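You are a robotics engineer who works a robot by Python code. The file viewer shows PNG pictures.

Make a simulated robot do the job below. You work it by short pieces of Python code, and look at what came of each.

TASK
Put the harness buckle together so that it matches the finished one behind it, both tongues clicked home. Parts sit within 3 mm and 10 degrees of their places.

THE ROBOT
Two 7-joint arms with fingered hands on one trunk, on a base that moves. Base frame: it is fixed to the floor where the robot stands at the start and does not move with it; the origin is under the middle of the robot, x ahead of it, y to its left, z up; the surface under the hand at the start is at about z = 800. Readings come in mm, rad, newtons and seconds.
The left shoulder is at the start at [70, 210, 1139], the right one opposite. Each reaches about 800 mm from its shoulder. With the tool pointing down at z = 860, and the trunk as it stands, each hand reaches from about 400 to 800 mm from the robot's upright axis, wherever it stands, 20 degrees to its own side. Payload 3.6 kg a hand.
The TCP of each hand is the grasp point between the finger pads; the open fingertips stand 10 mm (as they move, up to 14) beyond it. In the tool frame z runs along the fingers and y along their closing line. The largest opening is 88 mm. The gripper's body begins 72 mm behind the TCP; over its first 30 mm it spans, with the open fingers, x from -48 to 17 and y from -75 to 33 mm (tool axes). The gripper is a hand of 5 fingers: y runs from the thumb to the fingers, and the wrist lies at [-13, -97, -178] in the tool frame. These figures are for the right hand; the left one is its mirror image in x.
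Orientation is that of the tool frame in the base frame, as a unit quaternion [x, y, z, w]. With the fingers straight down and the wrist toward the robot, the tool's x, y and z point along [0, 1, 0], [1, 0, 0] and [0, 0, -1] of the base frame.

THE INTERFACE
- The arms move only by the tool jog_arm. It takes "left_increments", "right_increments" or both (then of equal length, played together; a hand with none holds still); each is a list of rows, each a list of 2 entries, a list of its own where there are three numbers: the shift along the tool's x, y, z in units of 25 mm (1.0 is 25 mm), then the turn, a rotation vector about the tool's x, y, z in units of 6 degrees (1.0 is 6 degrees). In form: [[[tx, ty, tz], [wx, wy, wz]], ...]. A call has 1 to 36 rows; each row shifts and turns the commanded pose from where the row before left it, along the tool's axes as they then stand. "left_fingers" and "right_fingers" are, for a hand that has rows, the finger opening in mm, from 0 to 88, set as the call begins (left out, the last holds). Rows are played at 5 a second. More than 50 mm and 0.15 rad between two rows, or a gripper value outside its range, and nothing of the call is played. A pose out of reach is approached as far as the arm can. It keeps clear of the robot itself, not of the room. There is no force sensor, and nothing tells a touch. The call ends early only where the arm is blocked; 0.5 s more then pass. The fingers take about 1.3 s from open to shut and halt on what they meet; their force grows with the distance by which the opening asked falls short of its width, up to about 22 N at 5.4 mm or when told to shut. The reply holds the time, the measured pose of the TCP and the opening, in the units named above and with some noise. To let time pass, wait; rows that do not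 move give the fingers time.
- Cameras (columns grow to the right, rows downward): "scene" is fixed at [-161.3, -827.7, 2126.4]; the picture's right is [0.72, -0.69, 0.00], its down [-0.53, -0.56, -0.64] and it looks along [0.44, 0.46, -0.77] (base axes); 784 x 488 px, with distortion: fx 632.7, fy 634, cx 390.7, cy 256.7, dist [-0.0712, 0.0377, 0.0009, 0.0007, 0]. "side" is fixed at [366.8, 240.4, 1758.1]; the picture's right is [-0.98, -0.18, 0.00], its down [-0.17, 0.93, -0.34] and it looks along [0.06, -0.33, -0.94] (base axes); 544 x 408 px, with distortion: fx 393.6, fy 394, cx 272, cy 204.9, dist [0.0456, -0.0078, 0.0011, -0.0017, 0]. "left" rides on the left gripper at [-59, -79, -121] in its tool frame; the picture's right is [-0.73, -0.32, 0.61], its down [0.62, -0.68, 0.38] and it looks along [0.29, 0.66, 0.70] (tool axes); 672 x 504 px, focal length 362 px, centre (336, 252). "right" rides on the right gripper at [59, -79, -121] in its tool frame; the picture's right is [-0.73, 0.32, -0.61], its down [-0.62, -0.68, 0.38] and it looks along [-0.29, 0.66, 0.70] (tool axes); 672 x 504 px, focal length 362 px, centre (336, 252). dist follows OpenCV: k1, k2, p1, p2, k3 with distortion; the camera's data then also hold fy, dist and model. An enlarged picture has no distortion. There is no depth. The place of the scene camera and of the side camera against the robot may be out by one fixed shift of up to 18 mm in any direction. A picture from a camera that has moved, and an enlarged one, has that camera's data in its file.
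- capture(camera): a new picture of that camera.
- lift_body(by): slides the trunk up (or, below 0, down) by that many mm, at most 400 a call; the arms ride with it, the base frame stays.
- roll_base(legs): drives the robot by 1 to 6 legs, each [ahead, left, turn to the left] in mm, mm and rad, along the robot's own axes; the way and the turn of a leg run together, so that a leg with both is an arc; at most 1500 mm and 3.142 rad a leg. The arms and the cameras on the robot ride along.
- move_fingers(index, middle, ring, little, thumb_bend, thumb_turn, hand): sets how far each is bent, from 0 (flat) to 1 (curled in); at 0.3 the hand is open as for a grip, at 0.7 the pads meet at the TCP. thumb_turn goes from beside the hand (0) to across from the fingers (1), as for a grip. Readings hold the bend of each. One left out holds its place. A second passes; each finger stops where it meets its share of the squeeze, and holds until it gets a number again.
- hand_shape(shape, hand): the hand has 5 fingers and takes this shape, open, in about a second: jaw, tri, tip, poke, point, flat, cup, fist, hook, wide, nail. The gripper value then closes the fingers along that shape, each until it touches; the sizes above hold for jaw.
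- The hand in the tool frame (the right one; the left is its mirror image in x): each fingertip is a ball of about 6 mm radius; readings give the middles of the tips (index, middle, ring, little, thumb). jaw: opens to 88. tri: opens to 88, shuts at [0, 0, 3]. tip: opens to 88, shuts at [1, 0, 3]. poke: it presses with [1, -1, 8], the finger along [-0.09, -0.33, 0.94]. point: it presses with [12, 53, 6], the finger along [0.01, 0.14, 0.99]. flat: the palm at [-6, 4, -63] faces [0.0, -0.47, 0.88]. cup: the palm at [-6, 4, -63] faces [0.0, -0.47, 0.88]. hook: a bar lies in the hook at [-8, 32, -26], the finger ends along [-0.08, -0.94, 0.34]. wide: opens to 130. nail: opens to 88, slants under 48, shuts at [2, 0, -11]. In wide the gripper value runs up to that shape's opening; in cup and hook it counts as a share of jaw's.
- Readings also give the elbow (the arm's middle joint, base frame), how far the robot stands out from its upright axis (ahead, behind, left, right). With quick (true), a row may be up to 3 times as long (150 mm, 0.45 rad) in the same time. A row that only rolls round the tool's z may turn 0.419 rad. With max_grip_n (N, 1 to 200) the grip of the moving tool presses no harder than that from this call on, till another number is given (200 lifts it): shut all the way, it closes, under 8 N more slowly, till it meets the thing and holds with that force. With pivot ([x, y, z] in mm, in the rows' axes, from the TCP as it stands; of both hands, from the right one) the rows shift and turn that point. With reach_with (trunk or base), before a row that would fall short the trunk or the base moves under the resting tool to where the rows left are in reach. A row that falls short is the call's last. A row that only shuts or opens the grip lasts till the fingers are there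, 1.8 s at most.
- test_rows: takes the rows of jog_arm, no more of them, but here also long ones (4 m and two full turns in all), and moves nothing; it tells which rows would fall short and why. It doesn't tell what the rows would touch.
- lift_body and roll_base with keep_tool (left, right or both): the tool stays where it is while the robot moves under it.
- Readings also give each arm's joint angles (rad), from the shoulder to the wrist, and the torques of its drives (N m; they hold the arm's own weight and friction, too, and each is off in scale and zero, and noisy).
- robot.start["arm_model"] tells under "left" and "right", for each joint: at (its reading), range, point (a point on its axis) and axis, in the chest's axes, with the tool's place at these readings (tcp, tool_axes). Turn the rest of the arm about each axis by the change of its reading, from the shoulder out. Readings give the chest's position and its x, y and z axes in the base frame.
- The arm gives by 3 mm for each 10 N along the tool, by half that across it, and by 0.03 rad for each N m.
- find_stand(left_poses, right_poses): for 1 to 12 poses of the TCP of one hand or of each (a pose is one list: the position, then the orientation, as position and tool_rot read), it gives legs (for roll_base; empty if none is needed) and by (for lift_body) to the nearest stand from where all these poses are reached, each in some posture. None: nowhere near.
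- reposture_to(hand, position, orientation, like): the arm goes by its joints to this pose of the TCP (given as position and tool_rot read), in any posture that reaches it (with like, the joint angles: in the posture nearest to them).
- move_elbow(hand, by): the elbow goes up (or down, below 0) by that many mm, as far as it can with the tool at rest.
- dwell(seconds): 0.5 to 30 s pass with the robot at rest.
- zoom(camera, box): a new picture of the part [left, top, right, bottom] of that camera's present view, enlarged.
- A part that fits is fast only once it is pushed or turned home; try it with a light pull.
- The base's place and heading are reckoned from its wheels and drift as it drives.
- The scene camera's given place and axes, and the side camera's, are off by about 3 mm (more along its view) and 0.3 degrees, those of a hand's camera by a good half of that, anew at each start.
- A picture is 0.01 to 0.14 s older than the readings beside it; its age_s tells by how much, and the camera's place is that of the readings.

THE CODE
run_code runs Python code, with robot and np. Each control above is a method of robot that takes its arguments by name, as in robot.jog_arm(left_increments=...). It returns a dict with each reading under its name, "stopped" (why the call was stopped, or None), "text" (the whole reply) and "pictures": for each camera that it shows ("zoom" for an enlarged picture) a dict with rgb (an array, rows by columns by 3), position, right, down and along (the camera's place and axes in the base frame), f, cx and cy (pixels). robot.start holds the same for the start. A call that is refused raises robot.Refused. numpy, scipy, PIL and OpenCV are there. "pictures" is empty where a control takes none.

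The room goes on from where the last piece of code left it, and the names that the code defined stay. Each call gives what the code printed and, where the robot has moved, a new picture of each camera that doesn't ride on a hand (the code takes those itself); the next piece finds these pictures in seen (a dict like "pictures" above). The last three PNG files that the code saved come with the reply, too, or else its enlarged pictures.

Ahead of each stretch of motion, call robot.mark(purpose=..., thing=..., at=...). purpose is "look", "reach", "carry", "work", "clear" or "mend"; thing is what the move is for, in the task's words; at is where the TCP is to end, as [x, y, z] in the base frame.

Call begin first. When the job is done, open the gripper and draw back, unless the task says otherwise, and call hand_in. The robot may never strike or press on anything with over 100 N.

Request:
begin()

```text
The code runs in /workdir/runs/start0.
time_s: 0.0
left_position: [548.1, 148.3, 1029.8]
left_tool_rot: [0.707, 0.707, 0.0, -0.001]
left_gripper_width: 87.7
left_shape: jaw
left_bend: [0.3, 0.3, 0.3, 0.3, 0.3, 0.97]
left_fingertips: [[-4.9, 48.8, 1.3], [9.1, 50.2, 2.4], [23.4, 50.5, 0.0], [36.4, 47.8, -15.5], [0.1, -49.6, 0.1]]
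left_joint angles: [1.696, 0.808, -1.501, 1.934, 1.122, -1.414, 1.15]
left_joint torques: [12.86, -0.55, 5.9, 0.0, -0.48, 0.28, 0.09]
left_elbow: [305.5, 411.6, 1170.8]
right_position: [518.3, -260.0, 1031.6]
right_tool_rot: [0.707, 0.707, -0.001, -0.001]
right_gripper_width: 87.4
right_shape: jaw
right_bend: [0.3, 0.3, 0.3, 0.3, 0.3, 0.97]
right_fingertips: [[4.5, 48.0, 1.2], [-9.7, 49.3, 2.6], [-23.4, 49.9, -0.1], [-36.2, 47.9, -15.7], [0.7, -49.7, 0.9]]
right_joint angles: [1.489, 1.14, -1.23, 2.049, -1.983, 1.412, -2.251]
right_joint torques: [8.9, 1.39, 6.53, -0.47, -0.41, -0.37, -0.06]
right_elbow: [223.1, -479.1, 1134.0]
trunk travel left (down, up): [-675.0, 265.0]
robot x, y, heading: [-0.2, -1.3, 0.002]
stands out: [612.0, 267.0, 476.0, 549.0]
chest position: [1.6, -0.3, 1138.8]
chest axes: [[1.0, 0.0, -0.0028], [0.0, 1.0, 0.0004], [0.0028, -0.0004, 1.0]]
at 0 s; pictures: scene, side
```

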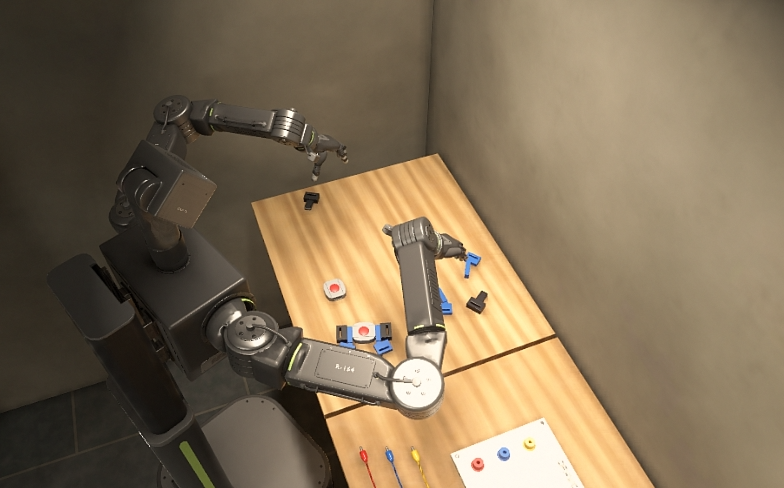

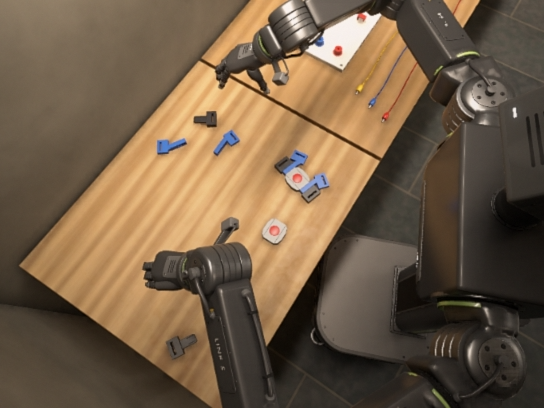

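```python
print(robot.start.keys())
for k,v in robot.start['pictures'].items():
    print(k,{a:b for a,b in v.items() if a!='rgb'})
print(robot.start['arm_model'])
z1=robot.zoom(camera='side',box=[255,135,345,215])
z2=robot.zoom(camera='side',box=[150,95,250,170])
z3=robot.zoom(camera='scene',box=[315,270,415,365])
for z in (z1,z2,z3):
    print({k:{a:(b if a!='rgb' else b.shape) for a,b in v.items()} for k,v in z['pictures'].items()})
```

```text
dict_keys(['stopped', 'text', 'time_s', 'left_position', 'left_tool_rot', 'left_gripper_width', 'left_shape', 'left_bend', 'left_fingertips', 'left_joint angles', 'left_joint torques', 'left_elbow', 'right_position', 'right_tool_rot', 'right_gripper_width', 'right_shape', 'right_bend', 'right_fingertips', 'right_joint angles', 'right_joint torques', 'right_elbow', 'trunk travel left (down, up)', 'robot x, y, heading', 'stands out', 'chest position', 'chest axes', 'pictures', 'arm_model'])
scene {'position': array([-161.3, -827.7, 2126.4]), 'right': array([ 0.7227, -0.6911,  0.    ]), 'down': array([-0.5317, -0.556 , -0.6388]), 'along': array([ 0.4415,  0.4617, -0.7693]), 'f': 632.7, 'cx': 390.7, 'cy': 256.7, 'fy': 634.0, 'dist': array([-0.0712,  0.0377,  0.0009,  0.0007,  0.    ]), 'model': 'radial', 'age_s': 0.121}
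right {'position': array([ 439.4, -199.9, 1152.1]), 'right': array([ 0.3233, -0.7262,  0.6068]), 'down': array([-0.6819, -0.6233, -0.3827]), 'along': array([ 0.6562, -0.29  , -0.6967]), 'f': 361.8, 'cx': 336.0, 'cy': 252.0, 'age_s': 0.132}
left {'position': array([ 469.6,   90.1, 1149.1]), 'right': array([-0.3233, -0.7258, -0.6072]), 'down': array([-0.6824,  0.6233, -0.3818]), 'along': array([ 0.6556,  0.2909, -0.6968]), 'f': 361.8, 'cx': 336.0, 'cy': 252.0, 'age_s': 0.121}
side {'position': array([ 366.8,  240.4, 1758.1]), 'right': array([-0.9842, -0.1772,  0.    ]), 'down': array([-0.1668,  0.9264, -0.3375]), 'along': array([ 0.0598, -0.3322, -0.9413]), 'f': 393.6, 'cx': 272.0, 'cy': 204.9, 'fy': 394.0, 'dist': array([ 0.0456, -0.0078,  0.0011, -0.0017,  0.    ]), 'model': 'radial', 'age_s': 0.124}
{'left': {'at': [1.69681, 0.80774, -1.50116, 1.9333, 1.12294, -1.41319, 1.14947], 'range': [[-1.15192, 2.96706], [-0.40143, 2.56563], [-2.56563, 2.56563], [0.03491, 2.51327], [-2.86234, 2.86234], [-1.41372, 1.41372], [-3.00197, 3.00197]], 'point': [[66.8, 142.8, 0.3], [66.8, 210.7, 0.3], [129.9, 277.2, 8.4], [297.6, 412.4, 32.1], [362.4, 341.0, 47.4], [445.0, 162.6, 71.1], [478.3, 162.6, 27.3]], 'axis': [[0.0, -1.0, 0.0004], [-0.1284, 0.0004, 0.9917], [-0.6854, -0.7228, -0.0885], [0.178, -0.0485, -0.9828], [-0.4172, 0.9009, -0.12], [-0.7262, -0.4098, -0.552], [-0.6051, 0.0, 0.7961]], 'slides': [False, False, False, False, False, False, False], 'tcp': [542.7, 150.0, -106.3], 'tool_axes': [[-0.0008, 1.0, -0.0006], [1.0, 0.0008, 0.0041], [0.0041, -0.0006, -1.0]]}, 'right': {'at': [1.48824, 1.13987, -1.23098, 2.04919, -1.98322, 1.41162, -2.25078], 'range': [[-1.15192, 2.96706], [-0.40143, 2.56563], [-2.56563, 2.56563], [0.03491, 2.51327], [-2.86234, 2.86234], [-1.41372, 1.41372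], [-3.00197, 3.00197]], 'point': [[66.8, -141.9, 0.4], [66.8, -209.9, 0.4], [105.1, -293.5, -2.6], [220.2, -477.1, -2.0], [297.7, -423.7, 24.0], [414.5, -271.6, 73.4], [447.8, -271.6, 29.6]], 'axis': [[0.0, -1.0, 0.0004], [-0.0796, -0.0004, -0.9968], [0.4164, -0.9086, -0.0329], [-0.2269, -0.1389, 0.964], [0.5898, 0.768, 0.2495], [-0.6191, 0.6284, -0.471], [0.6055, -0.0001, -0.7959]], 'slides': [False, False, False, False, False, False, False], 'tcp': [512.2, -259.1, -104.0], 'tool_axes': [[-0.0004, 1.0, -0.0004], [1.0, 0.0004, 0.0046], [0.0046, -0.0004, -1.0]]}}
{'zoom': {'position': array([ 366.8,  240.4, 1758.1]), 'right': array([-0.9842, -0.1772,  0.    ]), 'down': array([-0.1668,  0.9264, -0.3375]), 'along': array([ 0.0598, -0.3322, -0.9413]), 'f': 2019.9, 'cx': 128.1, 'cy': 357.8, 'age_s': 0.124, 'rgb': (410, 544, 3)}}
{'zoom': {'position': array([ 366.8,  240.4, 1758.1]), 'right': array([-0.9842, -0.1772,  0.    ]), 'down': array([-0.1668,  0.9264, -0.3375]), 'along': array([ 0.0598, -0.3322, -0.9413]), 'f': 2153.8, 'cx': 663.7, 'cy': 599.3, 'age_s': 0.124, 'rgb': (410, 544, 3)}}
{'zoom': {'position': array([-161.3, -827.7, 2126.4]), 'right': array([ 0.7227, -0.6911,  0.    ]), 'down': array([-0.5317, -0.556 , -0.6388]), 'along': array([ 0.4415,  0.4617, -0.7693]), 'f': 3248.3, 'cx': 524.5, 'cy': -68.1, 'age_s': 0.121, 'rgb': (488, 784, 3)}}
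at 0 s; pictures: 002_zoom.png, 003_zoom.png, 004_zoom.png
```

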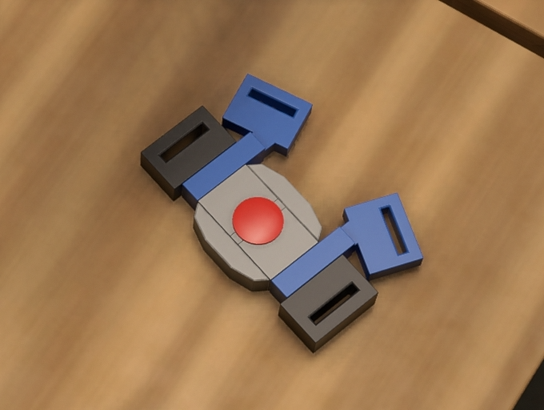

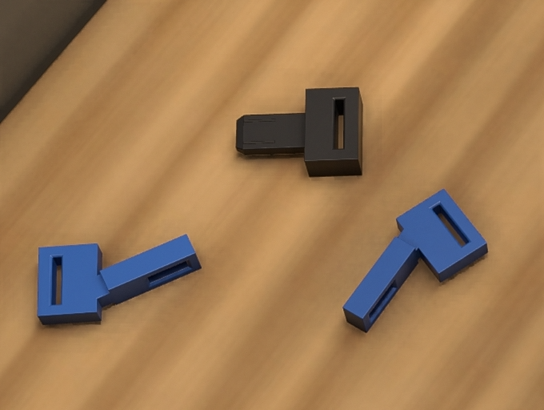

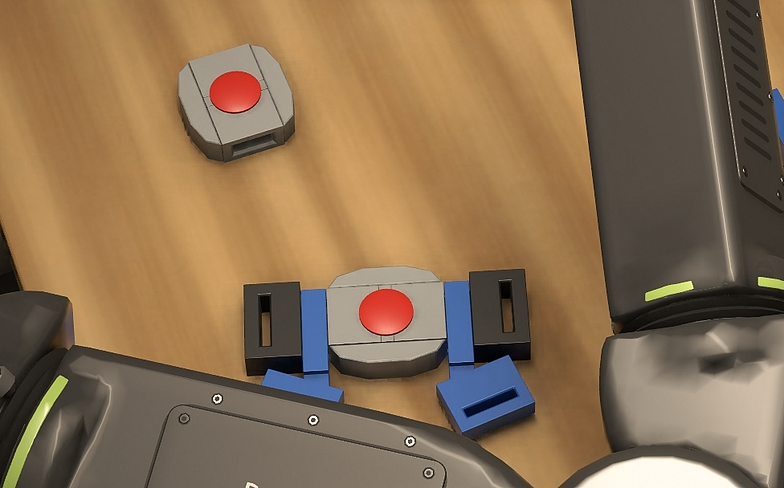

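```python
import cv2
from PIL import Image
Z={}
def zoom(name,cam,box):
    r=robot.zoom(camera=cam,box=box)
    p=r['pictures']['zoom']; Z[name]=p
    print(name,p['f'],p['cx'],p['cy'],p['rgb'].shape)
    return p
zoom('s_body','side',[245,210,305,255])
zoom('s_blackL','side',[150,325,210,370])
zoom('c_blackL','scene',[280,180,345,222])
```

```text
s_body 3569.8 244.5 -45.0 (410, 544, 3)
s_blackL 3603.2 1104.6 -1085.5 (410, 544, 3)
c_blackL 7328.8 1300.6 889.9 (488, 784, 3)
at 0 s; pictures: 005_zoom.png, 006_zoom.png, 007_zoom.png
```

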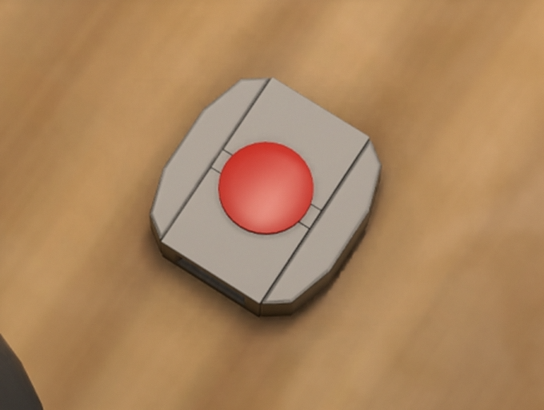

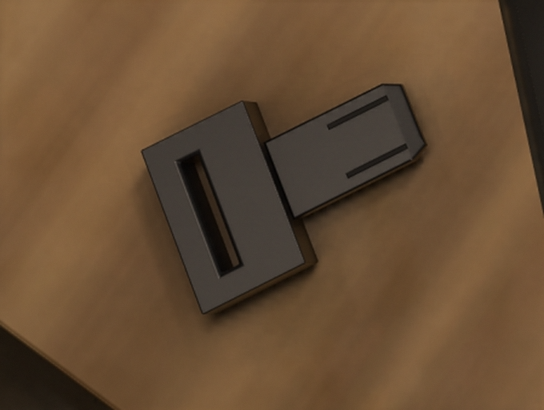

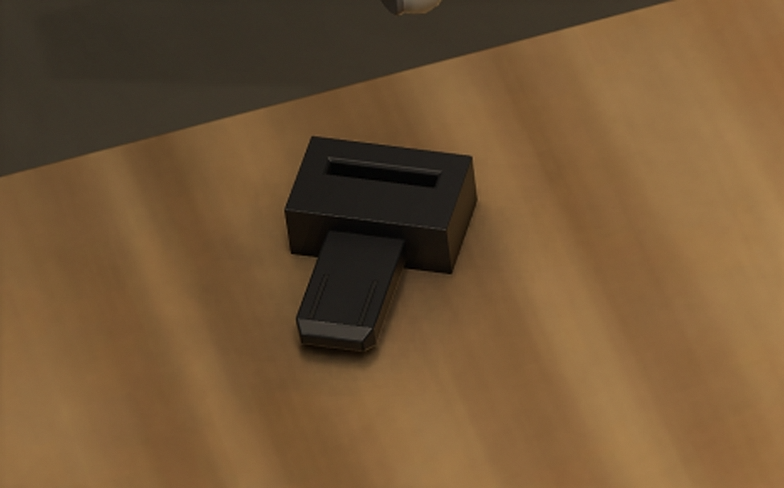

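```python
zoom('c_right','scene',[410,240,510,325])
pl=robot.capture(camera='left')['pictures']['left']
pr=robot.capture(camera='right')['pictures']['right']
Image.fromarray(Z['c_right']['rgb']).save('a.png')
Image.fromarray(pl['rgb']).save('b.png');Image.fromarray(pr['rgb']).save('c.png')
```

```text
c_right 3634.4 -7.2 96.0 (488, 784, 3)
at 0 s; pictures: a.png, b.png, c.png
```

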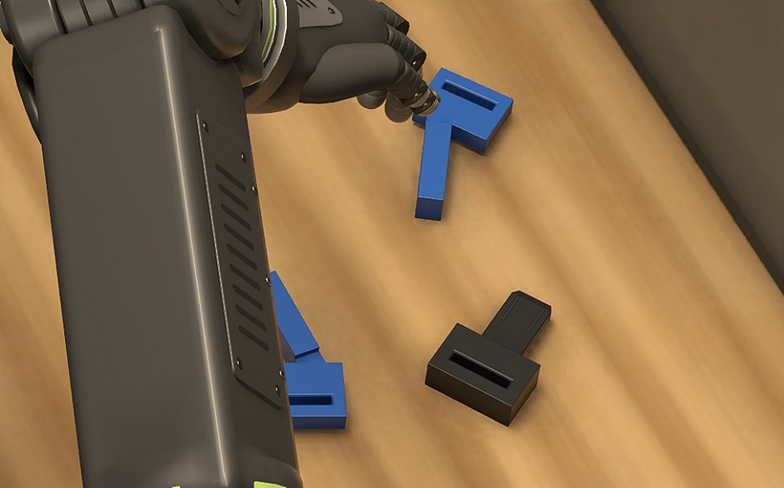

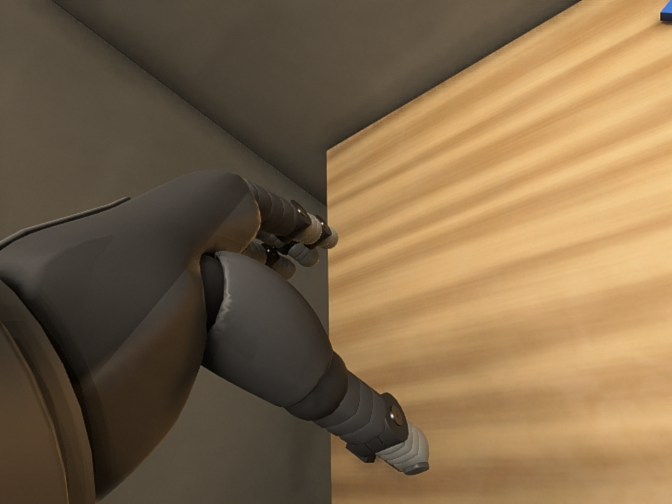

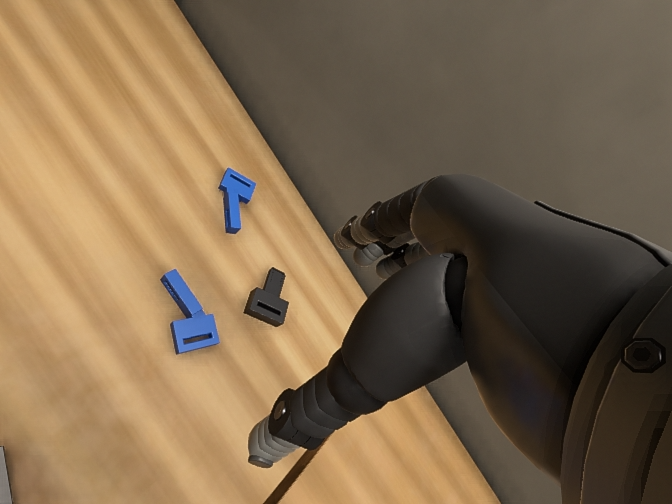

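```python
zoom('r_blueA','right',[130,255,265,360])
zoom('r_blueB','right',[185,160,290,240])
zoom('r_black','right',[215,255,320,335])
```

```text
r_blueA 1736.5 1000.8 -14.4 (504, 672, 3)
r_blueB 2279.1 956.5 579.6 (504, 672, 3)
r_black 2279.1 767.5 -18.9 (504, 672, 3)
at 0 s; pictures: 011_zoom.png, 012_zoom.png, 013_zoom.png
```

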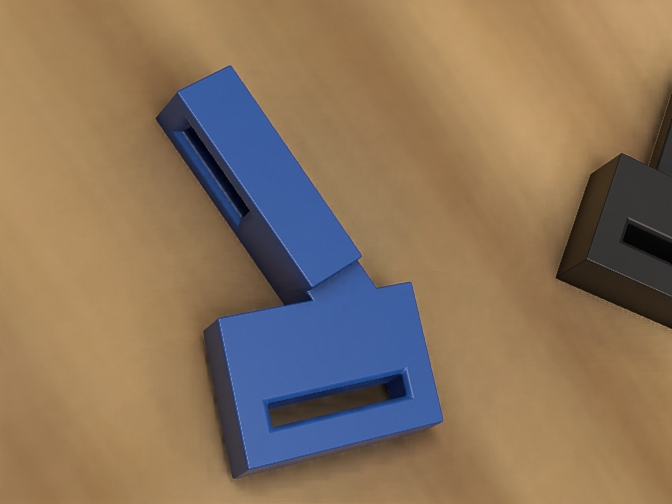

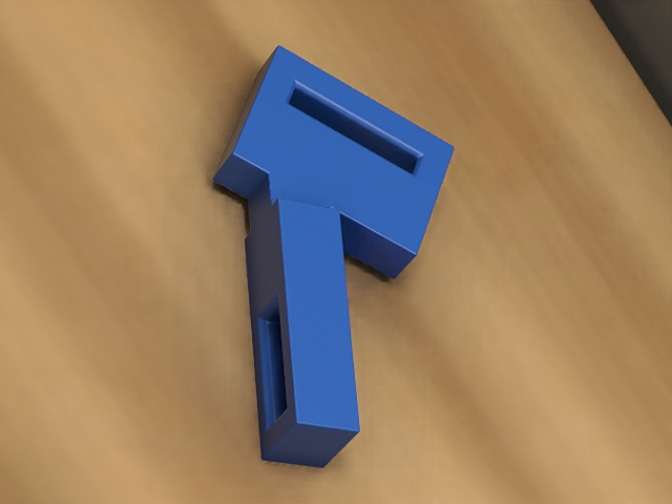

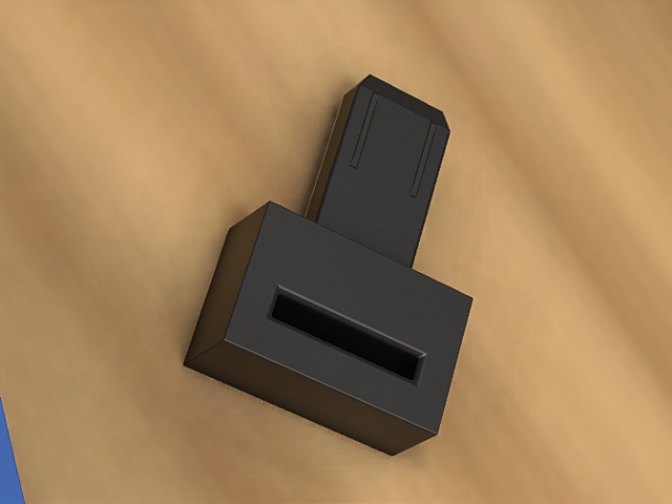

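```python
zoom('s_blueA','side',[196,120,258,166])
zoom('s_blueB','side',[140,122,202,168])
zoom('s_blackR','side',[175,96,237,142])
```

```text
s_blueA 3464.4 666.8 748.0 (410, 544, 3)
s_blueB 3491.3 1162.5 733.6 (410, 544, 3)
s_blackR 3468.9 850.9 958.5 (410, 544, 3)
at 0 s; pictures: 014_zoom.png, 015_zoom.png, 016_zoom.png
```

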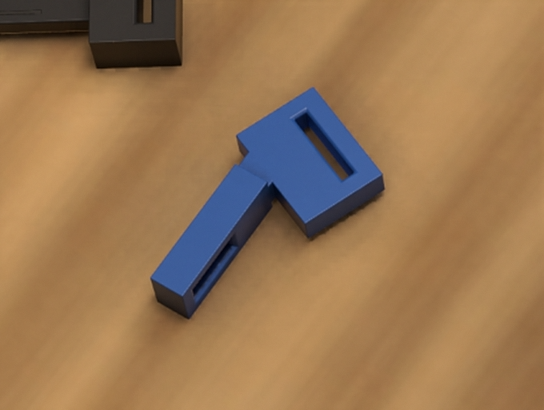

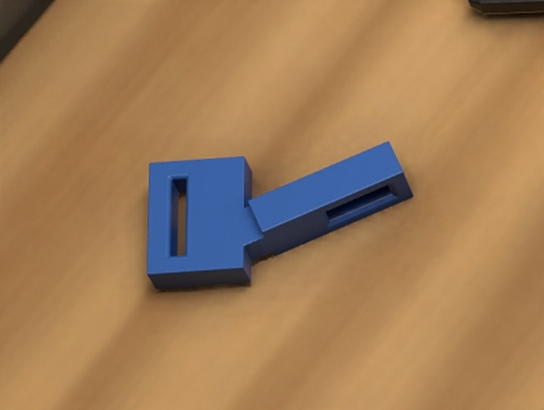

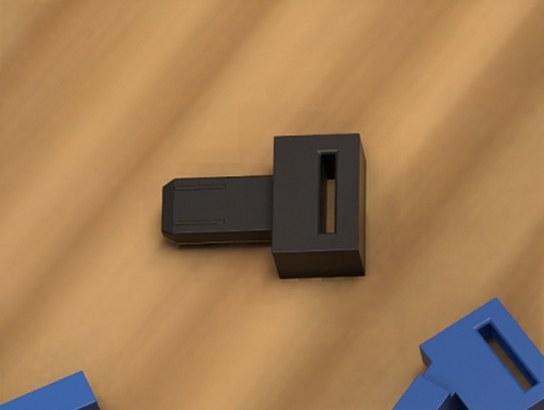

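```python
zoom('s_ref','side',[262,145,342,207])
zoom('c_ref','scene',[325,310,405,360])
zoom('c_body','scene',[305,270,365,308])
```

```text
s_ref 2605.1 73.4 395.8 (410, 544, 3)
c_ref 6168.9 643.3 -519.1 (488, 784, 3)
c_body 8117.1 1107.7 -170.0 (488, 784, 3)
at 0 s; pictures: 017_zoom.png, 018_zoom.png, 019_zoom.png
```

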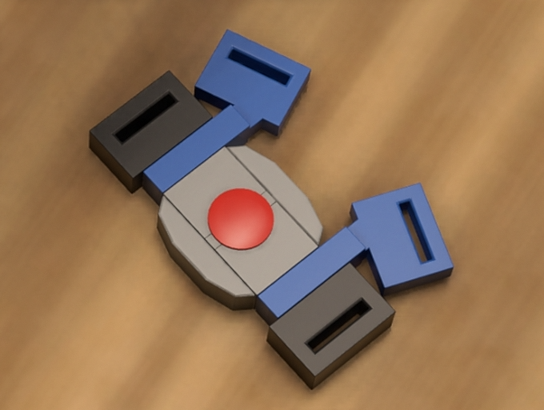

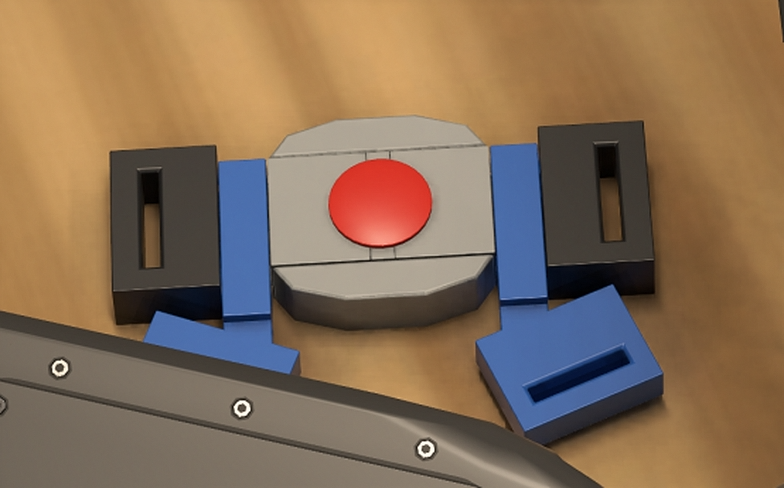

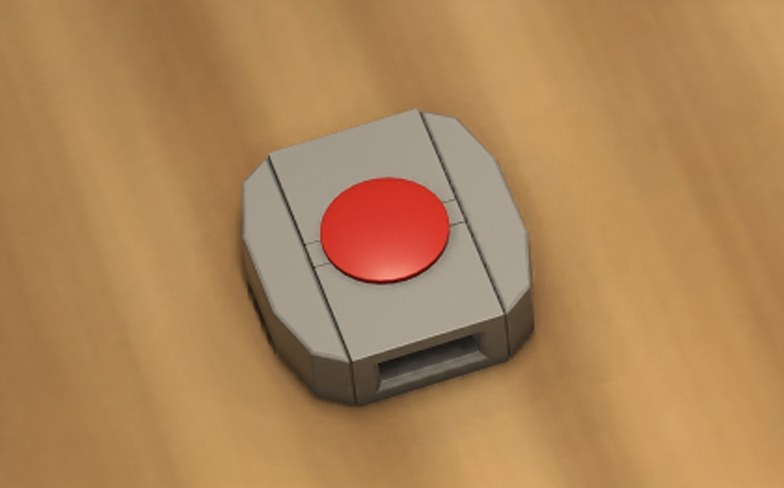

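```python
np.set_printoptions(precision=1,suppress=True,linewidth=160)
def ray(p,u,v):
    d=p['along']+(u-p['cx'])/p['f']*p['right']+(v-p['cy'])/p.get('fy',p['f'])*p['down']
    return np.array(p['position'],float),d/np.linalg.norm(d)
def onz(p,u,v,z):
    o,d=ray(p,u,v); return o+d*(z-o[2])/d[2]
def proj(p,X):
    X=np.atleast_2d(X)-p['position']
    zz=X@p['along']
    return np.stack([p['cx']+p['f']*(X@p['right'])/zz,p['cy']+p.get('fy',p['f'])*(X@p['down'])/zz],1)
def tri(obs):
    A=np.zeros((3,3));b=np.zeros(3)
    R=[ray(Z[n] if isinstance(n,str) else n,u,v) for n,u,v in obs]
    for o,d in R:
        M=np.eye(3)-np.outer(d,d);A+=M;b+=M@o
    X=np.linalg.solve(A,b)
    return X,[round(float(np.linalg.norm(np.cross(X-o,d))),1) for o,d in R]
print('body')
for a,b in [((271,78),(505,315)),((369,139),(351,362)),((262,304),(269,155)),((161,241),(419,110))]:
    print(tri([('s_body',*a),('c_body',*b)]))
print('blackL')
for a,b in [((142,151),(472,156)),((244,101),(447,229)),((304,263),(286,209)),((203,314),(312,137))]:
    print(tri([('s_blackL',*a),('c_blackL',*b)]))
print('blackR')
for a,b,c in [((274,136),(540,366),(473,298)),((359,134),(512,404),(437,434)),((359,250),(428,364),(225,340)),((272,251),(457,323),(270,202))]:
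    print(tri([('s_blackR',*a),('c_right',*b)]),tri([('s_blackR',*a),('r_black',*c)]),tri([('c_right',*b),('r_black',*c)]))
print('ref')
for a,b in [((168,71),(653,260)),((90,133),(643,121)),((133,180),(538,127)),((393,313),(113,291)),((313,375),(110,151)),((268,330),(216,146))]:
    print(tri([('s_ref',*a),('c_ref',*b)]))
```

```text
body
(array([412.5, -54.7, 825.5]), [0.1, 0.1])
(array([383.1, -42.3, 825.3]), [0.2, 0.2])
(array([404. ,   8.3, 825.7]), [0.2, 0.2])
(array([433.6,  -4. , 825.7]), [0.1, 0.1])
blackL
(array([600.3, 269.7, 826.6]), [0.4, 0.4])
(array([578.9, 253.9, 826.8]), [0.2, 0.2])
(array([555. , 287.6, 826.2]), [0.5, 0.5])
(array([575.9, 303.2, 826.1]), [0.6, 0.6])
blackR
(array([ 651.3, -324.4,  827. ]), [0.1, 0.1]) (array([ 644.5, -313.8,  834. ]), [6.4, 6.4]) (array([ 659.1, -317.9,  808.3]), [3.4, 3.4])
(array([ 625.7, -329.6,  828. ]), [0.8, 0.8]) (array([ 618. , -317.7,  837.3]), [6.1, 6.1]) (array([ 632.3, -323.4,  810.4]), [4.2, 4.2])
(array([ 616.4, -289.7,  826.7]), [0.4, 0.4]) (array([ 608.4, -278.2,  838.9]), [5.3, 5.3]) (array([ 623.3, -282.7,  808.9]), [3.7, 3.7])
(array([ 642.2, -284. ,  827.5]), [0.1, 0.1]) (array([ 634.8, -274.1,  835.8]), [6.0, 6.0]) (array([ 650. , -276.6,  808.1]), [3.6, 3.6])
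ref
(array([ 413.3, -230.4,  825.9]), [0.0, 0.0])
(array([ 439.6, -198.5,  825.5]), [0.5, 0.5])
(array([ 419.4, -181.5,  825.4]), [0.4, 0.4])
(array([ 311. , -144.1,  824.8]), [0.0, 0.0])
(array([ 337.3, -112.9,  825.9]), [0.4, 0.4])
(array([ 357.5, -129. ,  824.1]), [0.3, 0.3])
at 0 s; pictures: none, as the robot has not moved
```

```python
from scipy.spatial.transform import Rotation as Rot
S=robot.start
def tips(r,h):
    R=Rot.from_quat(r[h+'_tool_rot']).as_matrix()
    return np.array(r[h+'_position'])+np.array(r[h+'_fingertips'])@R.T
def show(names,cols=2,fn='m.png',imgs=None):
    ims=imgs if imgs is not None else [Z[n]['rgb'] for n in names]
    h=max(i.shape[0] for i in ims);w=max(i.shape[1] for i in ims)
    rows=(len(ims)+cols-1)//cols
    M=np.zeros((rows*h,cols*w,3),np.uint8)
    for k,i in enumerate(ims):
        M[(k//cols)*h:(k//cols)*h+i.shape[0],(k%cols)*w:(k%cols)*w+i.shape[1]]=i
    Image.fromarray(M).save(fn)
zoom('s_corner','side',[0,240,66,290])
zoom('c_corner','scene',[400,135,470,180])
zoom('l_corner','left',[295,120,375,180])
zoom('l_blueB','left',[600,0,672,54])
show(['s_corner','c_corner'],fn='a.png');show(['l_corner','l_blueB'],fn='b.png')
zoom('c_ltips','scene',[295,135,365,187])
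zoom('s_rtips','side',[205,45,285,105])
ims=[]
for n,h in (('c_ltips','left'),('s_rtips','right')):
    im=Z[n]['rgb'].copy()
    for u,v in proj(Z[n],tips(S,h)): cv2.circle(im,(int(u),int(v)),3,(0,255,0),-1)
    print(proj(Z[n],tips(S,h)))
    ims.append(im)
show(None,imgs=ims,fn='c.png')
```

```text
s_corner 3261.7 2213.1 -282.8 (410, 544, 3)
c_corner 6821.4 -87.6 1314.8 (488, 784, 3)
l_corner 3038.8 344.4 1108.8 (504, 672, 3)
l_blueB 3376.5 -2464.0 2352.0 (504, 672, 3)
c_ltips 5902.1 960.3 1138.4 (488, 784, 3)
s_rtips 2688.0 455.0 1086.5 (410, 544, 3)
[[513.7 262.1]
 [484.6 238.1]
 [451.2 206. ]
 [409.6 145.2]
 [224.2 420. ]]
[[116.7 316. ]
 [122.9 281.5]
 [129.3 241. ]
 [138.4 178.1]
 [418.5 350.8]]
at 0 s; pictures: a.png, b.png, c.png
```

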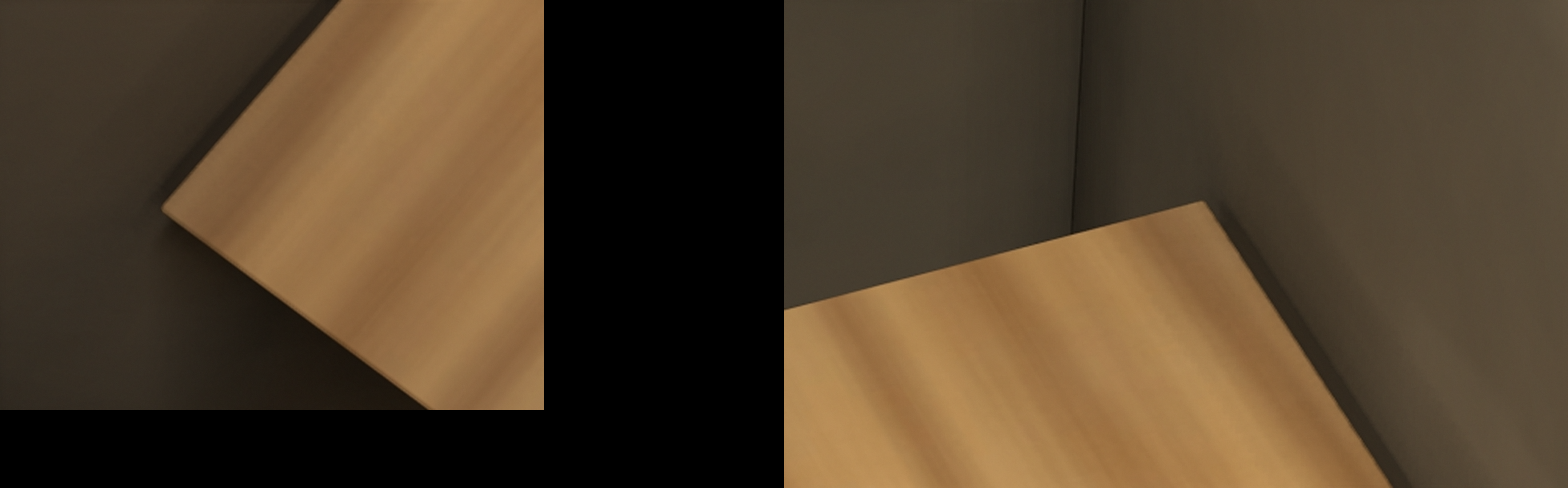

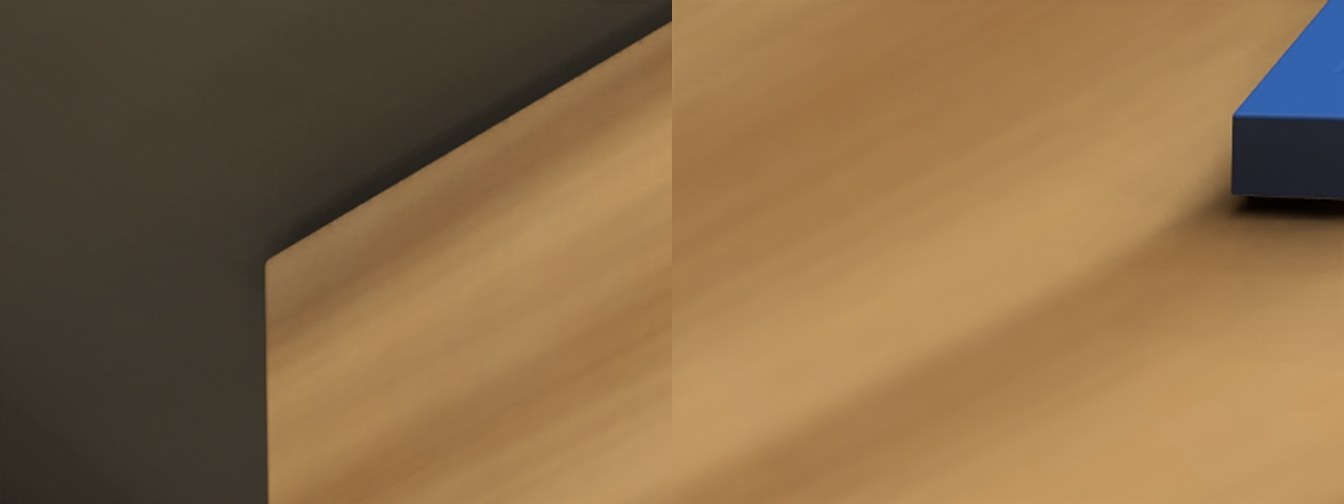

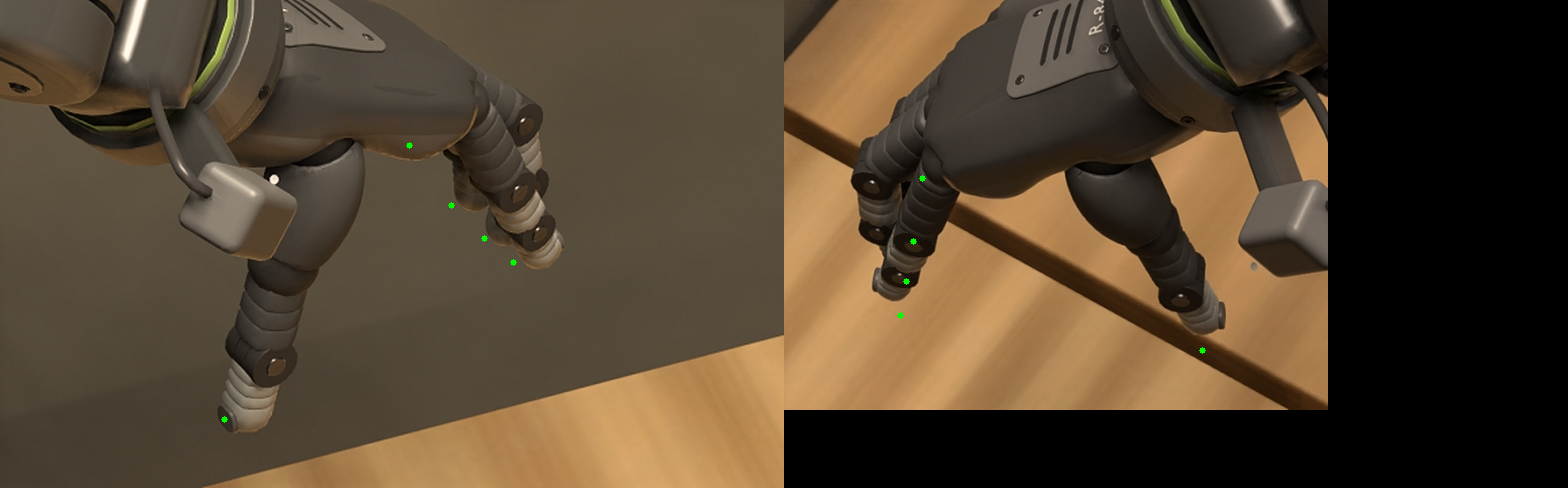

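```python
from scipy.optimize import least_squares
camof=lambda n:{'s':'side','c':'scene','r':'right','l':'left'}[n[0]]
P={
'tc':[('s_corner',163,208),('c_corner',420,200),('l_corner',265,261)],
'B_h1':[('s_blueB',147,273),('r_blueB',279,46),('c_right',442,68),('l_blueB',562,116)],
'B_h2':[('s_blueB',149,163),('r_blueB',454,148),('c_right',513,98)],
'B_h3':[('s_blueB',245,156),('r_blueB',416,254),('c_right',486,141)],
'B_h4':[('s_blueB',244,268),('r_blueB',233,153)],
'B_h4b':[('s_blueB',251,284),('r_blueB',214,179)],
'B_t1':[('s_blueB',388,142),('r_blueB',359,431),('c_right',443,200)],
'B_t2':[('s_blueB',403,171),('r_blueB',296,423),('c_right',417,198)],
'B_t2b':[('s_blueB',413,196),('r_blueB',262,459),('c_right',415,218)],
'B_b1':[('s_blueB',249,200),('r_blueB',340,211)],
'B_b2':[('s_blueB',262,232),('r_blueB',279,199)],
'A_t1':[('s_blueA',151,279),('r_blueA',231,66),('c_right',275,271)],
'A_t2':[('s_blueA',184,294),('r_blueA',180,92)],
'A_t2b':[('s_blueA',189,318),('r_blueA',157,118)],
'A_b1':[('s_blueA',235,165),('r_blueA',361,257),('c_right',319,348)],
'A_b2':[('s_blueA',268,182),('r_blueA',312,287),('c_right',295,356)],
'A_h1':[('s_blueA',237,137),('r_blueA',411,283),('c_right',342,363)],
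'A_h2':[('s_blueA',313,87),('r_blueA',442,421),('c_right',347,416)],
'A_h3':[('s_blueA',383,175),('r_blueA',249,468)],
'A_h4':[('s_blueA',306,225),('r_blueA',219,319)],
'A_h3b':[('s_blueA',384,190),('r_blueA',234,478)],
'A_h4b':[('s_blueA',310,239),('r_blueA',204,331)],
'K1':[('s_blackR',274,136),('c_right',540,366),('r_black',473,298)],
'K2':[('s_blackR',359,134),('c_right',512,404),('r_black',437,434)],
'K3':[('s_blackR',359,250),('c_right',428,364),('r_black',225,340)],
'K4':[('s_blackR',272,251),('c_right',457,323),('r_black',270,202)],
'K3b':[('s_blackR',365,275),('c_right',425,384),('r_black',183,364)],
'L1':[('s_blackL',142,151),('c_blackL',472,156)],'L2':[('s_blackL',244,101),('c_blackL',447,229)],
'L3':[('s_blackL',304,263),('c_blackL',286,209)],'L4':[('s_blackL',203,314),('c_blackL',312,137)],
'L3b':[('s_blackL',316,263),('c_blackL',291,253)],
'D1':[('s_body',271,78),('c_body',505,315)],'D2':[('s_body',369,139),('c_body',351,362)],
'D3':[('s_body',262,304),('c_body',269,155)],'D4':[('s_body',161,241),('c_body',419,110)],
'R1':[('s_ref',168,71),('c_ref',653,260)],'R2':[('s_ref',90,133),('c_ref',643,121)],'R3':[('s_ref',393,313),('c_ref',113,291)],'R4':[('s_ref',313,375),('c_ref',110,151)],
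}
known=[('c_ltips',541,249,tips(S,'left')[0]),('c_ltips',251,411,tips(S,'left')[4]),('s_rtips',107,284,tips(S,'right')[0]),('s_rtips',419,316,tips(S,'right')[4])]
cams=['side','scene','right','left']
def corr(p,dp,dr):
    R=Rot.from_rotvec(dr).as_matrix();q=dict(p)
    q['position']=p['position']+dp
    for k in('right','down','along'):q[k]=R@p[k]
    return q
def getc(x):
    C={}
    for i,c in enumerate(cams):
        C[c]=(x[3+6*i:6+6*i]+(x[:3] if i<2 else 0),x[6+6*i:9+6*i]*np.pi/180)
    return C
names=list(P)
x0=np.concatenate([np.zeros(27)]+[tri(P[n])[0] for n in names])
def res(x):
    C=getc(x);r=list(x[:3]/10)
    for i in range(4):
        s=1 if i<2 else .6
        r+=list(x[3+6*i:6+6*i]/(1.8*s));r+=list(x[6+6*i:9+6*i]/(.18*s))
    for j,n in enumerate(names):
        X=x[27+3*j:30+3*j]
        for im,u,v in P[n]:
            r+=list((proj(corr(Z[im],*C[camof(im)]),X)[0]-[u,v])/1.3)
    for im,u,v,X in known:
        r+=list((proj(corr(Z[im],*C[camof(im)]),X)[0]-[u,v])/4)
    return np.array(r)
sol=least_squares(res,x0,loss='soft_l1')
np.set_printoptions(precision=2)
print(sol.cost,sol.x[:3]);print(sol.x[3:27].reshape(4,6))
cov=np.linalg.inv(sol.jac.T@sol.jac);print(np.sqrt(np.diag(cov))[27:36])
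PT={n:sol.x[27+3*j:30+3*j] for j,n in enumerate(names)}
for n in names:print(n,PT[n])
CC=getc(sol.x)
```

```text
21.660666480377394 [-2.68  6.72 -5.39]
[[ 0.04  0.18  0.71  0.12  0.11  0.14]
 [-0.12 -0.   -0.92  0.03  0.07 -0.01]
 [-1.54 -0.58  1.79 -0.15  0.   -0.  ]
 [ 1.29  0.25 -0.24  0.02 -0.03  0.02]]
[2.11 1.18 1.87 1.36 0.82 1.5  1.46 0.86 1.65]
tc [988.52 172.9  801.3 ]
B_h1 [ 747.66 -170.6   814.87]
B_h2 [ 757.42 -206.64  814.77]
B_h3 [ 729.51 -213.89  815.17]
B_h4 [ 719.97 -177.66  815.03]
B_h4b [ 720.46 -177.67  805.06]
B_t1 [ 687.16 -225.25  817.62]
B_t2 [ 679.92 -216.04  817.76]
B_t2b [ 680.18 -216.07  802.36]
B_b1 [ 723.18 -198.35  818.12]
B_b2 [ 716.78 -189.    817.3 ]
A_t1 [ 602.41 -200.26  817.56]
A_t2 [ 591.23 -196.36  819.06]
A_t2b [ 591.53 -196.16  803.02]
A_b1 [ 585.82 -242.56  817.3 ]
A_b2 [ 574.82 -238.28  818.08]
A_h1 [ 588.43 -253.94  814.53]
A_h2 [ 568.77 -274.47  815.06]
A_h3 [ 541.67 -248.69  815.07]
A_h4 [ 561.46 -228.33  813.92]
A_h3b [ 541.95 -248.95  804.82]
A_h4b [ 561.1  -228.16  805.41]
K1 [ 648.82 -316.29  817.8 ]
K2 [ 622.87 -321.83  818.19]
K3 [ 613.77 -281.66  817.85]
K4 [ 639.46 -275.88  818.05]
K3b [ 613.76 -281.47  802.57]
L1 [597.19 279.11 817.48]
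L2 [575.71 263.21 817.88]
L3 [551.62 296.96 817.32]
L4 [572.68 312.64 817.1 ]
L3b [551.65 297.34 801.51]
D1 [408.87 -46.57 817.48]
D2 [379.36 -34.17 817.43]
D3 [400.38  16.49 817.78]
D4 [430.     4.31 817.59]
R1 [ 409.79 -222.45  817.76]
R2 [ 436.42 -190.6   817.34]
R3 [ 307.22 -136.23  817.19]
R4 [ 333.34 -104.93  818.22]
at 0 s; pictures: none, as the robot has not moved
```

```python
src=r'''
import numpy as np, cv2
from scipy.spatial import ConvexHull
from scipy.spatial.transform import Rotation as Rot
from scipy.optimize import least_squares
from scipy.ndimage import map_coordinates, gaussian_filter
def prism(poly,z0,z1):
    poly=np.array(poly,float);n=len(poly)
    V=np.vstack([np.c_[poly,np.full(n,z0)],np.c_[poly,np.full(n,z1)]])
    return V
def loop(pts,closed=True):
    pts=np.array(pts,float);n=len(pts)
    return [(pts[i],pts[(i+1)%n]) for i in range(n if closed else n-1)]
def pedges(poly,z0,z1,vert=True,bottom=True):
    V=prism(poly,z0,z1);n=len(poly)
    E=loop(V[n:])
    if bottom:E+=loop(V[:n])
    if vert:E+=[(V[i],V[i+n]) for i in range(n)]
    return E
def rect(x0,x1,y0,y1):return [(x0,y0),(x1,y0),(x1,y1),(x0,y1)]
DIM=dict(H=16.,Lh=26.5,Wh=41.3,Lt=33.,Wt=19.,Tt=7.,ch=3.5,cy=2.,cz=2.,
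         T=11.8,bl=45.5,th=26.,hx=7.,hy=50.,hw=37.4,hl=28.6,Hh=10.,sa=4.,sb=26.,sh=9.5,
         BL=55.,BW=32.,b1x=24.,b1y=22.5,b2x=9.,b2y=27.,mw=24.,mh=10.5)
def m_tongue(d,s=1):
    H=d['H'];r=rect(-d['Lh'],0,-d['Wh']/2,d['Wh']/2)
    z0,z1=H/2-d['Tt']/2,H/2+d['Tt']/2;w=d['Wt']/2;a=d['Lt']-d['ch'];L=d['Lt']
    r2=rect(0,a,-w,w)
    tip=np.array([(L,-w+d['cy'],z0+d['cz']),(L,w-d['cy'],z0+d['cz']),(L,w-d['cy'],z1-d['cz']),(L,-w+d['cy'],z1-d['cz'])])
    base=np.array([(a,-w,z0),(a,w,z0),(a,w,z1),(a,-w,z1)])
    E=pedges(r,0,H)
    E+=[(np.array([0,b[1],b[2]]),b) for b in base]+loop(tip)+[(b,t) for b,t in zip(base,tip)]+[(base[2],base[3])]
    return [prism(r,0,H),np.vstack([prism(r2,z0,z1),tip])],E
def m_link(d,s=1):
    # origin: middle of the bar's free end; +y toward the head; head flares to s*x
    H=d['H'];r=rect(-d['T']/2,d['T']/2,0,d['bl'])
    t=np.radians(d['th']);u=np.array([np.sin(t),np.cos(t)]);v=np.array([np.cos(t),-np.sin(t)])
    c=np.array([d['hx'],d['hy']])+u*d['hl']/2
    h=np.array([c+a*u*d['hl']/2+b*v*d['hw']/2 for a,b in((-1,-1),(-1,1),(1,1),(1,-1))]);h[:,0]*=s
    z0,z1=H/2-d['Hh']/2,H/2+d['Hh']/2
    neck=rect(-d['T']/2,d['T']/2,d['bl'],d['bl']+14)
    E=pedges(r,0,H)+pedges(h,z0,z1)
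    for x in(-d['T']/2,d['T']/2):
        E+=loop([(x,d['sa'],H/2-d['sh']/2),(x,d['sb'],H/2-d['sh']/2),(x,d['sb'],H/2+d['sh']/2),(x,d['sa'],H/2+d['sh']/2)]) if d.get('slot',0) else []
    return [prism(r,0,H),prism(h,z0,z1),prism(neck,z0-.1,z1+.1)],E
def m_body(d,s=1):
    q=[(d['BL']/2,d['BW']/2),(d['b1x'],d['b1y']),(d['b2x'],d['b2y'])]
    poly=q+[(-x,y) for x,y in q[::-1]]+[(-x,-y) for x,y in q]+[(x,-y) for x,y in q[::-1]]
    H=d['H'];E=pedges(poly,0,H,vert=False,bottom=False)
    for y in(-d['BW']/2,d['BW']/2):
        E.append((np.array([-d['BL']/2,y,H]),np.array([d['BL']/2,y,H])))
        for x in(-d['BL']/2,d['BL']/2):E.append((np.array([x,y,0]),np.array([x,y,H])))
    for x in(-d['BL']/2,d['BL']/2):E.append((np.array([x,-d['BW']/2,0]),np.array([x,d['BW']/2,0])))
    return [prism(poly,0,H)],E
def pose(q):
    # x,y,z,yaw(deg)[,roll,pitch]
    R=Rot.from_euler('z',q[3],degrees=True).as_matrix()
    if len(q)>4:R=R@Rot.from_euler('xy',q[4:6],degrees=True).as_matrix()
    return R,np.array(q[:3],float)
def world(model,q):
    So,E=model;R,t=pose(q)
    return [V@R.T+t for V in So],np.array([[R@a+t,R@b+t] for a,b in E])
def proj(p,X):
    X=np.atleast_2d(X)-p['position'];zz=X@p['along']
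    return np.stack([p['cx']+p['f']*(X@p['right'])/zz,p['cy']+p.get('fy',p['f'])*(X@p['down'])/zz],1)
def visible(X,o,hulls):
    vis=np.ones(len(X),bool);D=o-X;D/=np.linalg.norm(D,axis=1)[:,None]
    for eq in hulls:
        n=eq[:,:3];c=eq[:,3]+0.04
        a=X@n.T+c;b=D@n.T
        with np.errstate(all='ignore'):t=-a/b
        t0=np.where(b<0,t,-np.inf).max(1);t1=np.where(b>0,t,np.inf).min(1)
        vis&=~((t1>np.maximum(t0,0)))
    return vis
def samples(E,step=1.5,m=1.2):
    I=[];T=[]
    for i,(a,b) in enumerate(E):
        L=np.linalg.norm(b-a)
        if L<2*m+.5:continue
        for t in np.linspace(m/L,1-m/L,max(2,int(L/step))):I.append(i);T.append(t)
    return np.array(I),np.array(T)
def prep(p):
    if '_g' not in p:
        im=np.sqrt(p['rgb'].astype(float)+4)*16
        p['_g']=[gaussian_filter(im[...,c],0.9) for c in range(3)]
    return p['_g']
def match(p,g,E,hulls,rng_mm,mask=None):
    I,T=samples(E);X=E[I,0]+(E[I,1]-E[I,0])*T[:,None]
    k=visible(X,p['position'],hulls);I,T,X=I[k],T[k],X[k]
    uv=proj(p,X);d=proj(p,X+(E[I,1]-E[I,0])*.01)-uv;d/=np.linalg.norm(d,axis=1)[:,None]+1e-12
    n=np.c_[-d[:,1],d[:,0]];h,w=g[0].shape
    sc=p['f']/np.mean((X-p['position'])@p['along']) if len(X) else 1
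    R=max(2.,rng_mm*sc)
    k=(uv[:,0]>R+2)&(uv[:,0]<w-R-3)&(uv[:,1]>R+2)&(uv[:,1]<h-R-3)
    if mask is not None:
        k&=mask[np.clip(uv[:,1].astype(int),0,h-1),np.clip(uv[:,0].astype(int),0,w-1)]
    I,T,uv,n,d=I[k],T[k],uv[k],n[k],d[k]
    s=np.arange(-R-1,R+1.01,.25);G=0;
    for c in range(3):
        v=0
        for off in(-1.5,0,1.5):
            Q=uv[:,None,:]+s[None,:,None]*n[:,None,:]+off*d[:,None,:]
            v=v+map_coordinates(g[c],[Q[...,1],Q[...,0]],order=1)/3
        G=G+(v[:,4:]-v[:,:-4])**2
    G=np.sqrt(G);s=s[2:-2]
    pk=np.zeros_like(G,bool);pk[:,1:-1]=(G[:,1:-1]>=G[:,2:])&(G[:,1:-1]>G[:,:-2])
    W=np.where(pk,G*np.exp(-.5*(s/(R*.7))**2),0);j=W.argmax(1);gm=W.max(1)
    k=gm>2.5
    return I[k],T[k],(uv+s[j][:,None]*n)[k],n[k],np.minimum(1,gm[k]/10),sc
def draw(p,Es,hulls,col=(0,255,0),im=None):
    im=p['rgb'].copy() if im is None else im
    for E in Es:
        I,T=samples(E,.8,.01);X=E[I,0]+(E[I,1]-E[I,0])*T[:,None]
        for u,v in proj(p,X[visible(X,p['position'],hulls)]):
            if 0<=u<im.shape[1]-1 and 0<=v<im.shape[0]-1: im[int(round(v)),int(round(u))]=col
    return im
def hullsof(So):return [ConvexHull(V).equations for V in So]
'''
open('lib.py','w').write(src);exec(src)
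ZT=801.6
def ang(v):return np.degrees(np.arctan2(v[1],v[0]))
Q={}
c=(PT['K1']+PT['K4'])/2;Q['KR']=[c[0],c[1],ZT,ang(c-(PT['K2']+PT['K3'])/2)]
c=(PT['L2']+PT['L3'])/2;Q['KL']=[c[0],c[1],ZT,ang(c-(PT['L1']+PT['L4'])/2)]
c=(PT['D1']+PT['D2']+PT['D3']+PT['D4'])/4;Q['D']=[c[0],c[1],ZT,ang(PT['D3']+PT['D4']-PT['D1']-PT['D2'])]
for k in 'AB':
    c=(PT[k+'_t1']+PT[k+'_t2'])/2;Q[k]=[c[0],c[1],ZT,ang((PT[k+'_b1']+PT[k+'_b2'])/2-c)-90]
    R,t=pose(Q[k]);print(k,[((PT[k+'_h%d'%i]-t)@R)[:2] for i in(1,2,3,4)])
print(Q)
```

```text
A [array([-12.48,  54.86]), array([-1.67, 81.14]), array([32.97, 67.03]), array([21.97, 40.85])]
B [array([-2.09, 81.31]), array([32.69, 67.71]), array([21.92, 40.96]), array([-12.88,  54.85])]
{'KR': [np.float64(644.1426711988638), np.float64(-296.0839465435643), 801.6, np.float64(12.369197501655384)], 'KL': [np.float64(563.6622132727587), np.float64(280.0860972292481), 801.6, np.float64(-143.41898654696726)], 'D': [np.float64(404.6533565834728), np.float64(-14.986701248468322), 801.6, np.float64(67.45622528979841)], 'A': [np.float64(596.8186574833633), np.float64(-198.30729610103643), 801.6, np.float64(-201.39463500758086)], 'B': [np.float64(683.5413728884707), np.float64(-220.6471917068156), 801.6, np.float64(-53.491356640371365)]}
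at 0 s; pictures: none, as the robot has not moved
```

```python
MOD={'K':m_tongue,'A':m_link,'B':m_link,'D':m_body,'L':m_link}
SG={'A':1,'B':1}
def mod(k,d=None): return MOD[k[0]](d or DIM,SG.get(k,1))
DIM.update(th=21.7,hx=4.6,hy=47.9,hw=37.4,hl=28.6,bl=45.3)
# reference
SG['Lr1']=-1;SG['Lr2']=1
c1=(PT['R1']+PT['R2'])/2;c2=(PT['R3']+PT['R4'])/2;cr=(c1+c2)/2;ya=ang(c1-c2);print(cr,ya,np.linalg.norm(c1-c2))
Rr,_=pose([0,0,0,ya])
def rel(x,y,a): p=cr+Rr@np.array([x,y,0]);return [p[0],p[1],ZT,ya+a]
Q['Dr']=rel(0,0,0);Q['Kr1']=rel(40,0,180);Q['Kr2']=rel(-40,0,0);Q['Lr1']=rel(33.8,15,180);Q['Lr2']=rel(-33.8,15,180)
views={'s_body':['D'],'c_body':['D'],'s_blackL':['KL'],'c_blackL':['KL'],'s_blackR':['KR'],'r_black':['KR'],'s_blueA':['A'],'r_blueA':['A'],'s_blueB':['B'],'r_blueB':['B'],'c_right':['KR','B'],
 's_ref':['Dr','Kr1','Kr2','Lr1','Lr2'],'c_ref':['Dr','Kr1','Kr2','Lr1']}
def cam(n): return corr(Z[n],*CC[camof(n)])
def overlay(n,keys=None,p=None,QQ=None):
    QQ=QQ or Q;keys=keys or views[n];W=[world(mod(k),QQ[k]) for k in keys]
    return draw(p or cam(n),[w[1] for w in W],hullsof(sum([w[0] for w in W],[])))
def fitall(dk,rng):
    keys=list(Q);M={}
    for n,ks in views.items():
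        p=cam(n);W={k:world(mod(k),Q[k]) for k in ks};hs=hullsof(sum([w[0] for w in W.values()],[]))
        for k in ks:M[n,k]=match(p,prep(Z[n]),W[k][1],hs,rng)
    vn=list(views);cs={n:cam(n) for n in vn}
    def un(x):
        d=dict(DIM);d.update(zip(dk,x[:len(dk)]));x=x[len(dk):]
        q={k:[x[3*i],x[3*i+1],ZT,x[3*i+2]] for i,k in enumerate(keys)};x=x[3*len(keys):]
        return d,q,dict(zip(vn,x.reshape(-1,2)))
    def f(x):
        d,q,o=un(x);E={k:world(mod(k,d),q[k])[1] for k in keys};r=[]
        for (n,k),(I,T,uv,nn,w,sc) in M.items():
            X=E[k][I,0]+(E[k][I,1]-E[k][I,0])*T[:,None]
            r.append(w*((proj(cs[n],X)+o[n]*sc-uv)*nn).sum(1)/sc/.2)
        r+=[v/.4 for v in o.values()];r.append(np.array([d[k]-DIM[k] for k in dk])/2)
        return np.concatenate(r)
    x0=np.concatenate([[DIM[k] for k in dk]]+[[Q[k][0],Q[k][1],Q[k][3]] for k in keys]+[np.zeros(2*len(vn))])
    s=least_squares(f,x0,loss='cauchy',max_nfev=15)
    d,q,o=un(s.x);DIM.update(d);Q.update(q);print(s.cost,len(s.fun))
dk=[k for k in DIM if k not in('sa','sb','sh','mw','mh')]
for rng in(2.5,1.5,.8):fitall(dk,rng)
print({k:round(float(v),2) for k,v in DIM.items()})
for k in Q:print(k,np.array(Q[k]))
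show(None,imgs=[overlay(n) for n in('s_ref','c_ref','s_body','c_body')],fn='a.png')
show(None,imgs=[overlay(n) for n in('r_blueA','r_blueB','r_black','c_blackL')],fn='b.png')
```

```text
[ 371.69 -163.55  817.63] -39.891855704857726 134.01162328806953
1652.7199159371094 4744
1273.4425744765758 4807
904.9025010556257 4644
{'H': 15.51, 'Lh': 26.76, 'Wh': 41.67, 'Lt': 35.37, 'Wt': 19.72, 'Tt': 6.25, 'ch': 3.78, 'cy': 1.93, 'cz': 1.22, 'T': 11.83, 'bl': 45.55, 'th': 21.94, 'hx': 4.9, 'hy': 48.09, 'hw': 37.77, 'hl': 28.76, 'Hh': 9.66, 'sa': 4.0, 'sb': 26.0, 'sh': 9.5, 'BL': 55.6, 'BW': 31.55, 'b1x': 22.68, 'b1y': 22.6, 'b2x': 10.01, 'b2y': 26.61, 'mw': 24.0, 'mh': 10.5}
KR [ 644.99 -295.85  801.6    12.69]
KL [ 563.99  279.52  801.6  -143.37]
D [404.77 -14.88 801.6   67.44]
A [ 597.52 -198.42  801.6  -201.46]
B [ 683.78 -220.75  801.6   -53.15]
Dr [ 371.64 -164.4   801.6   -39.7 ]
Kr1 [ 402.8  -190.42  801.6   140.02]
Kr2 [ 340.48 -138.3   801.6   -39.72]
Lr1 [ 407.93 -174.06  801.6   140.43]
Lr2 [ 355.62 -130.47  801.6   140.  ]
at 0 s; pictures: a.png, b.png
```

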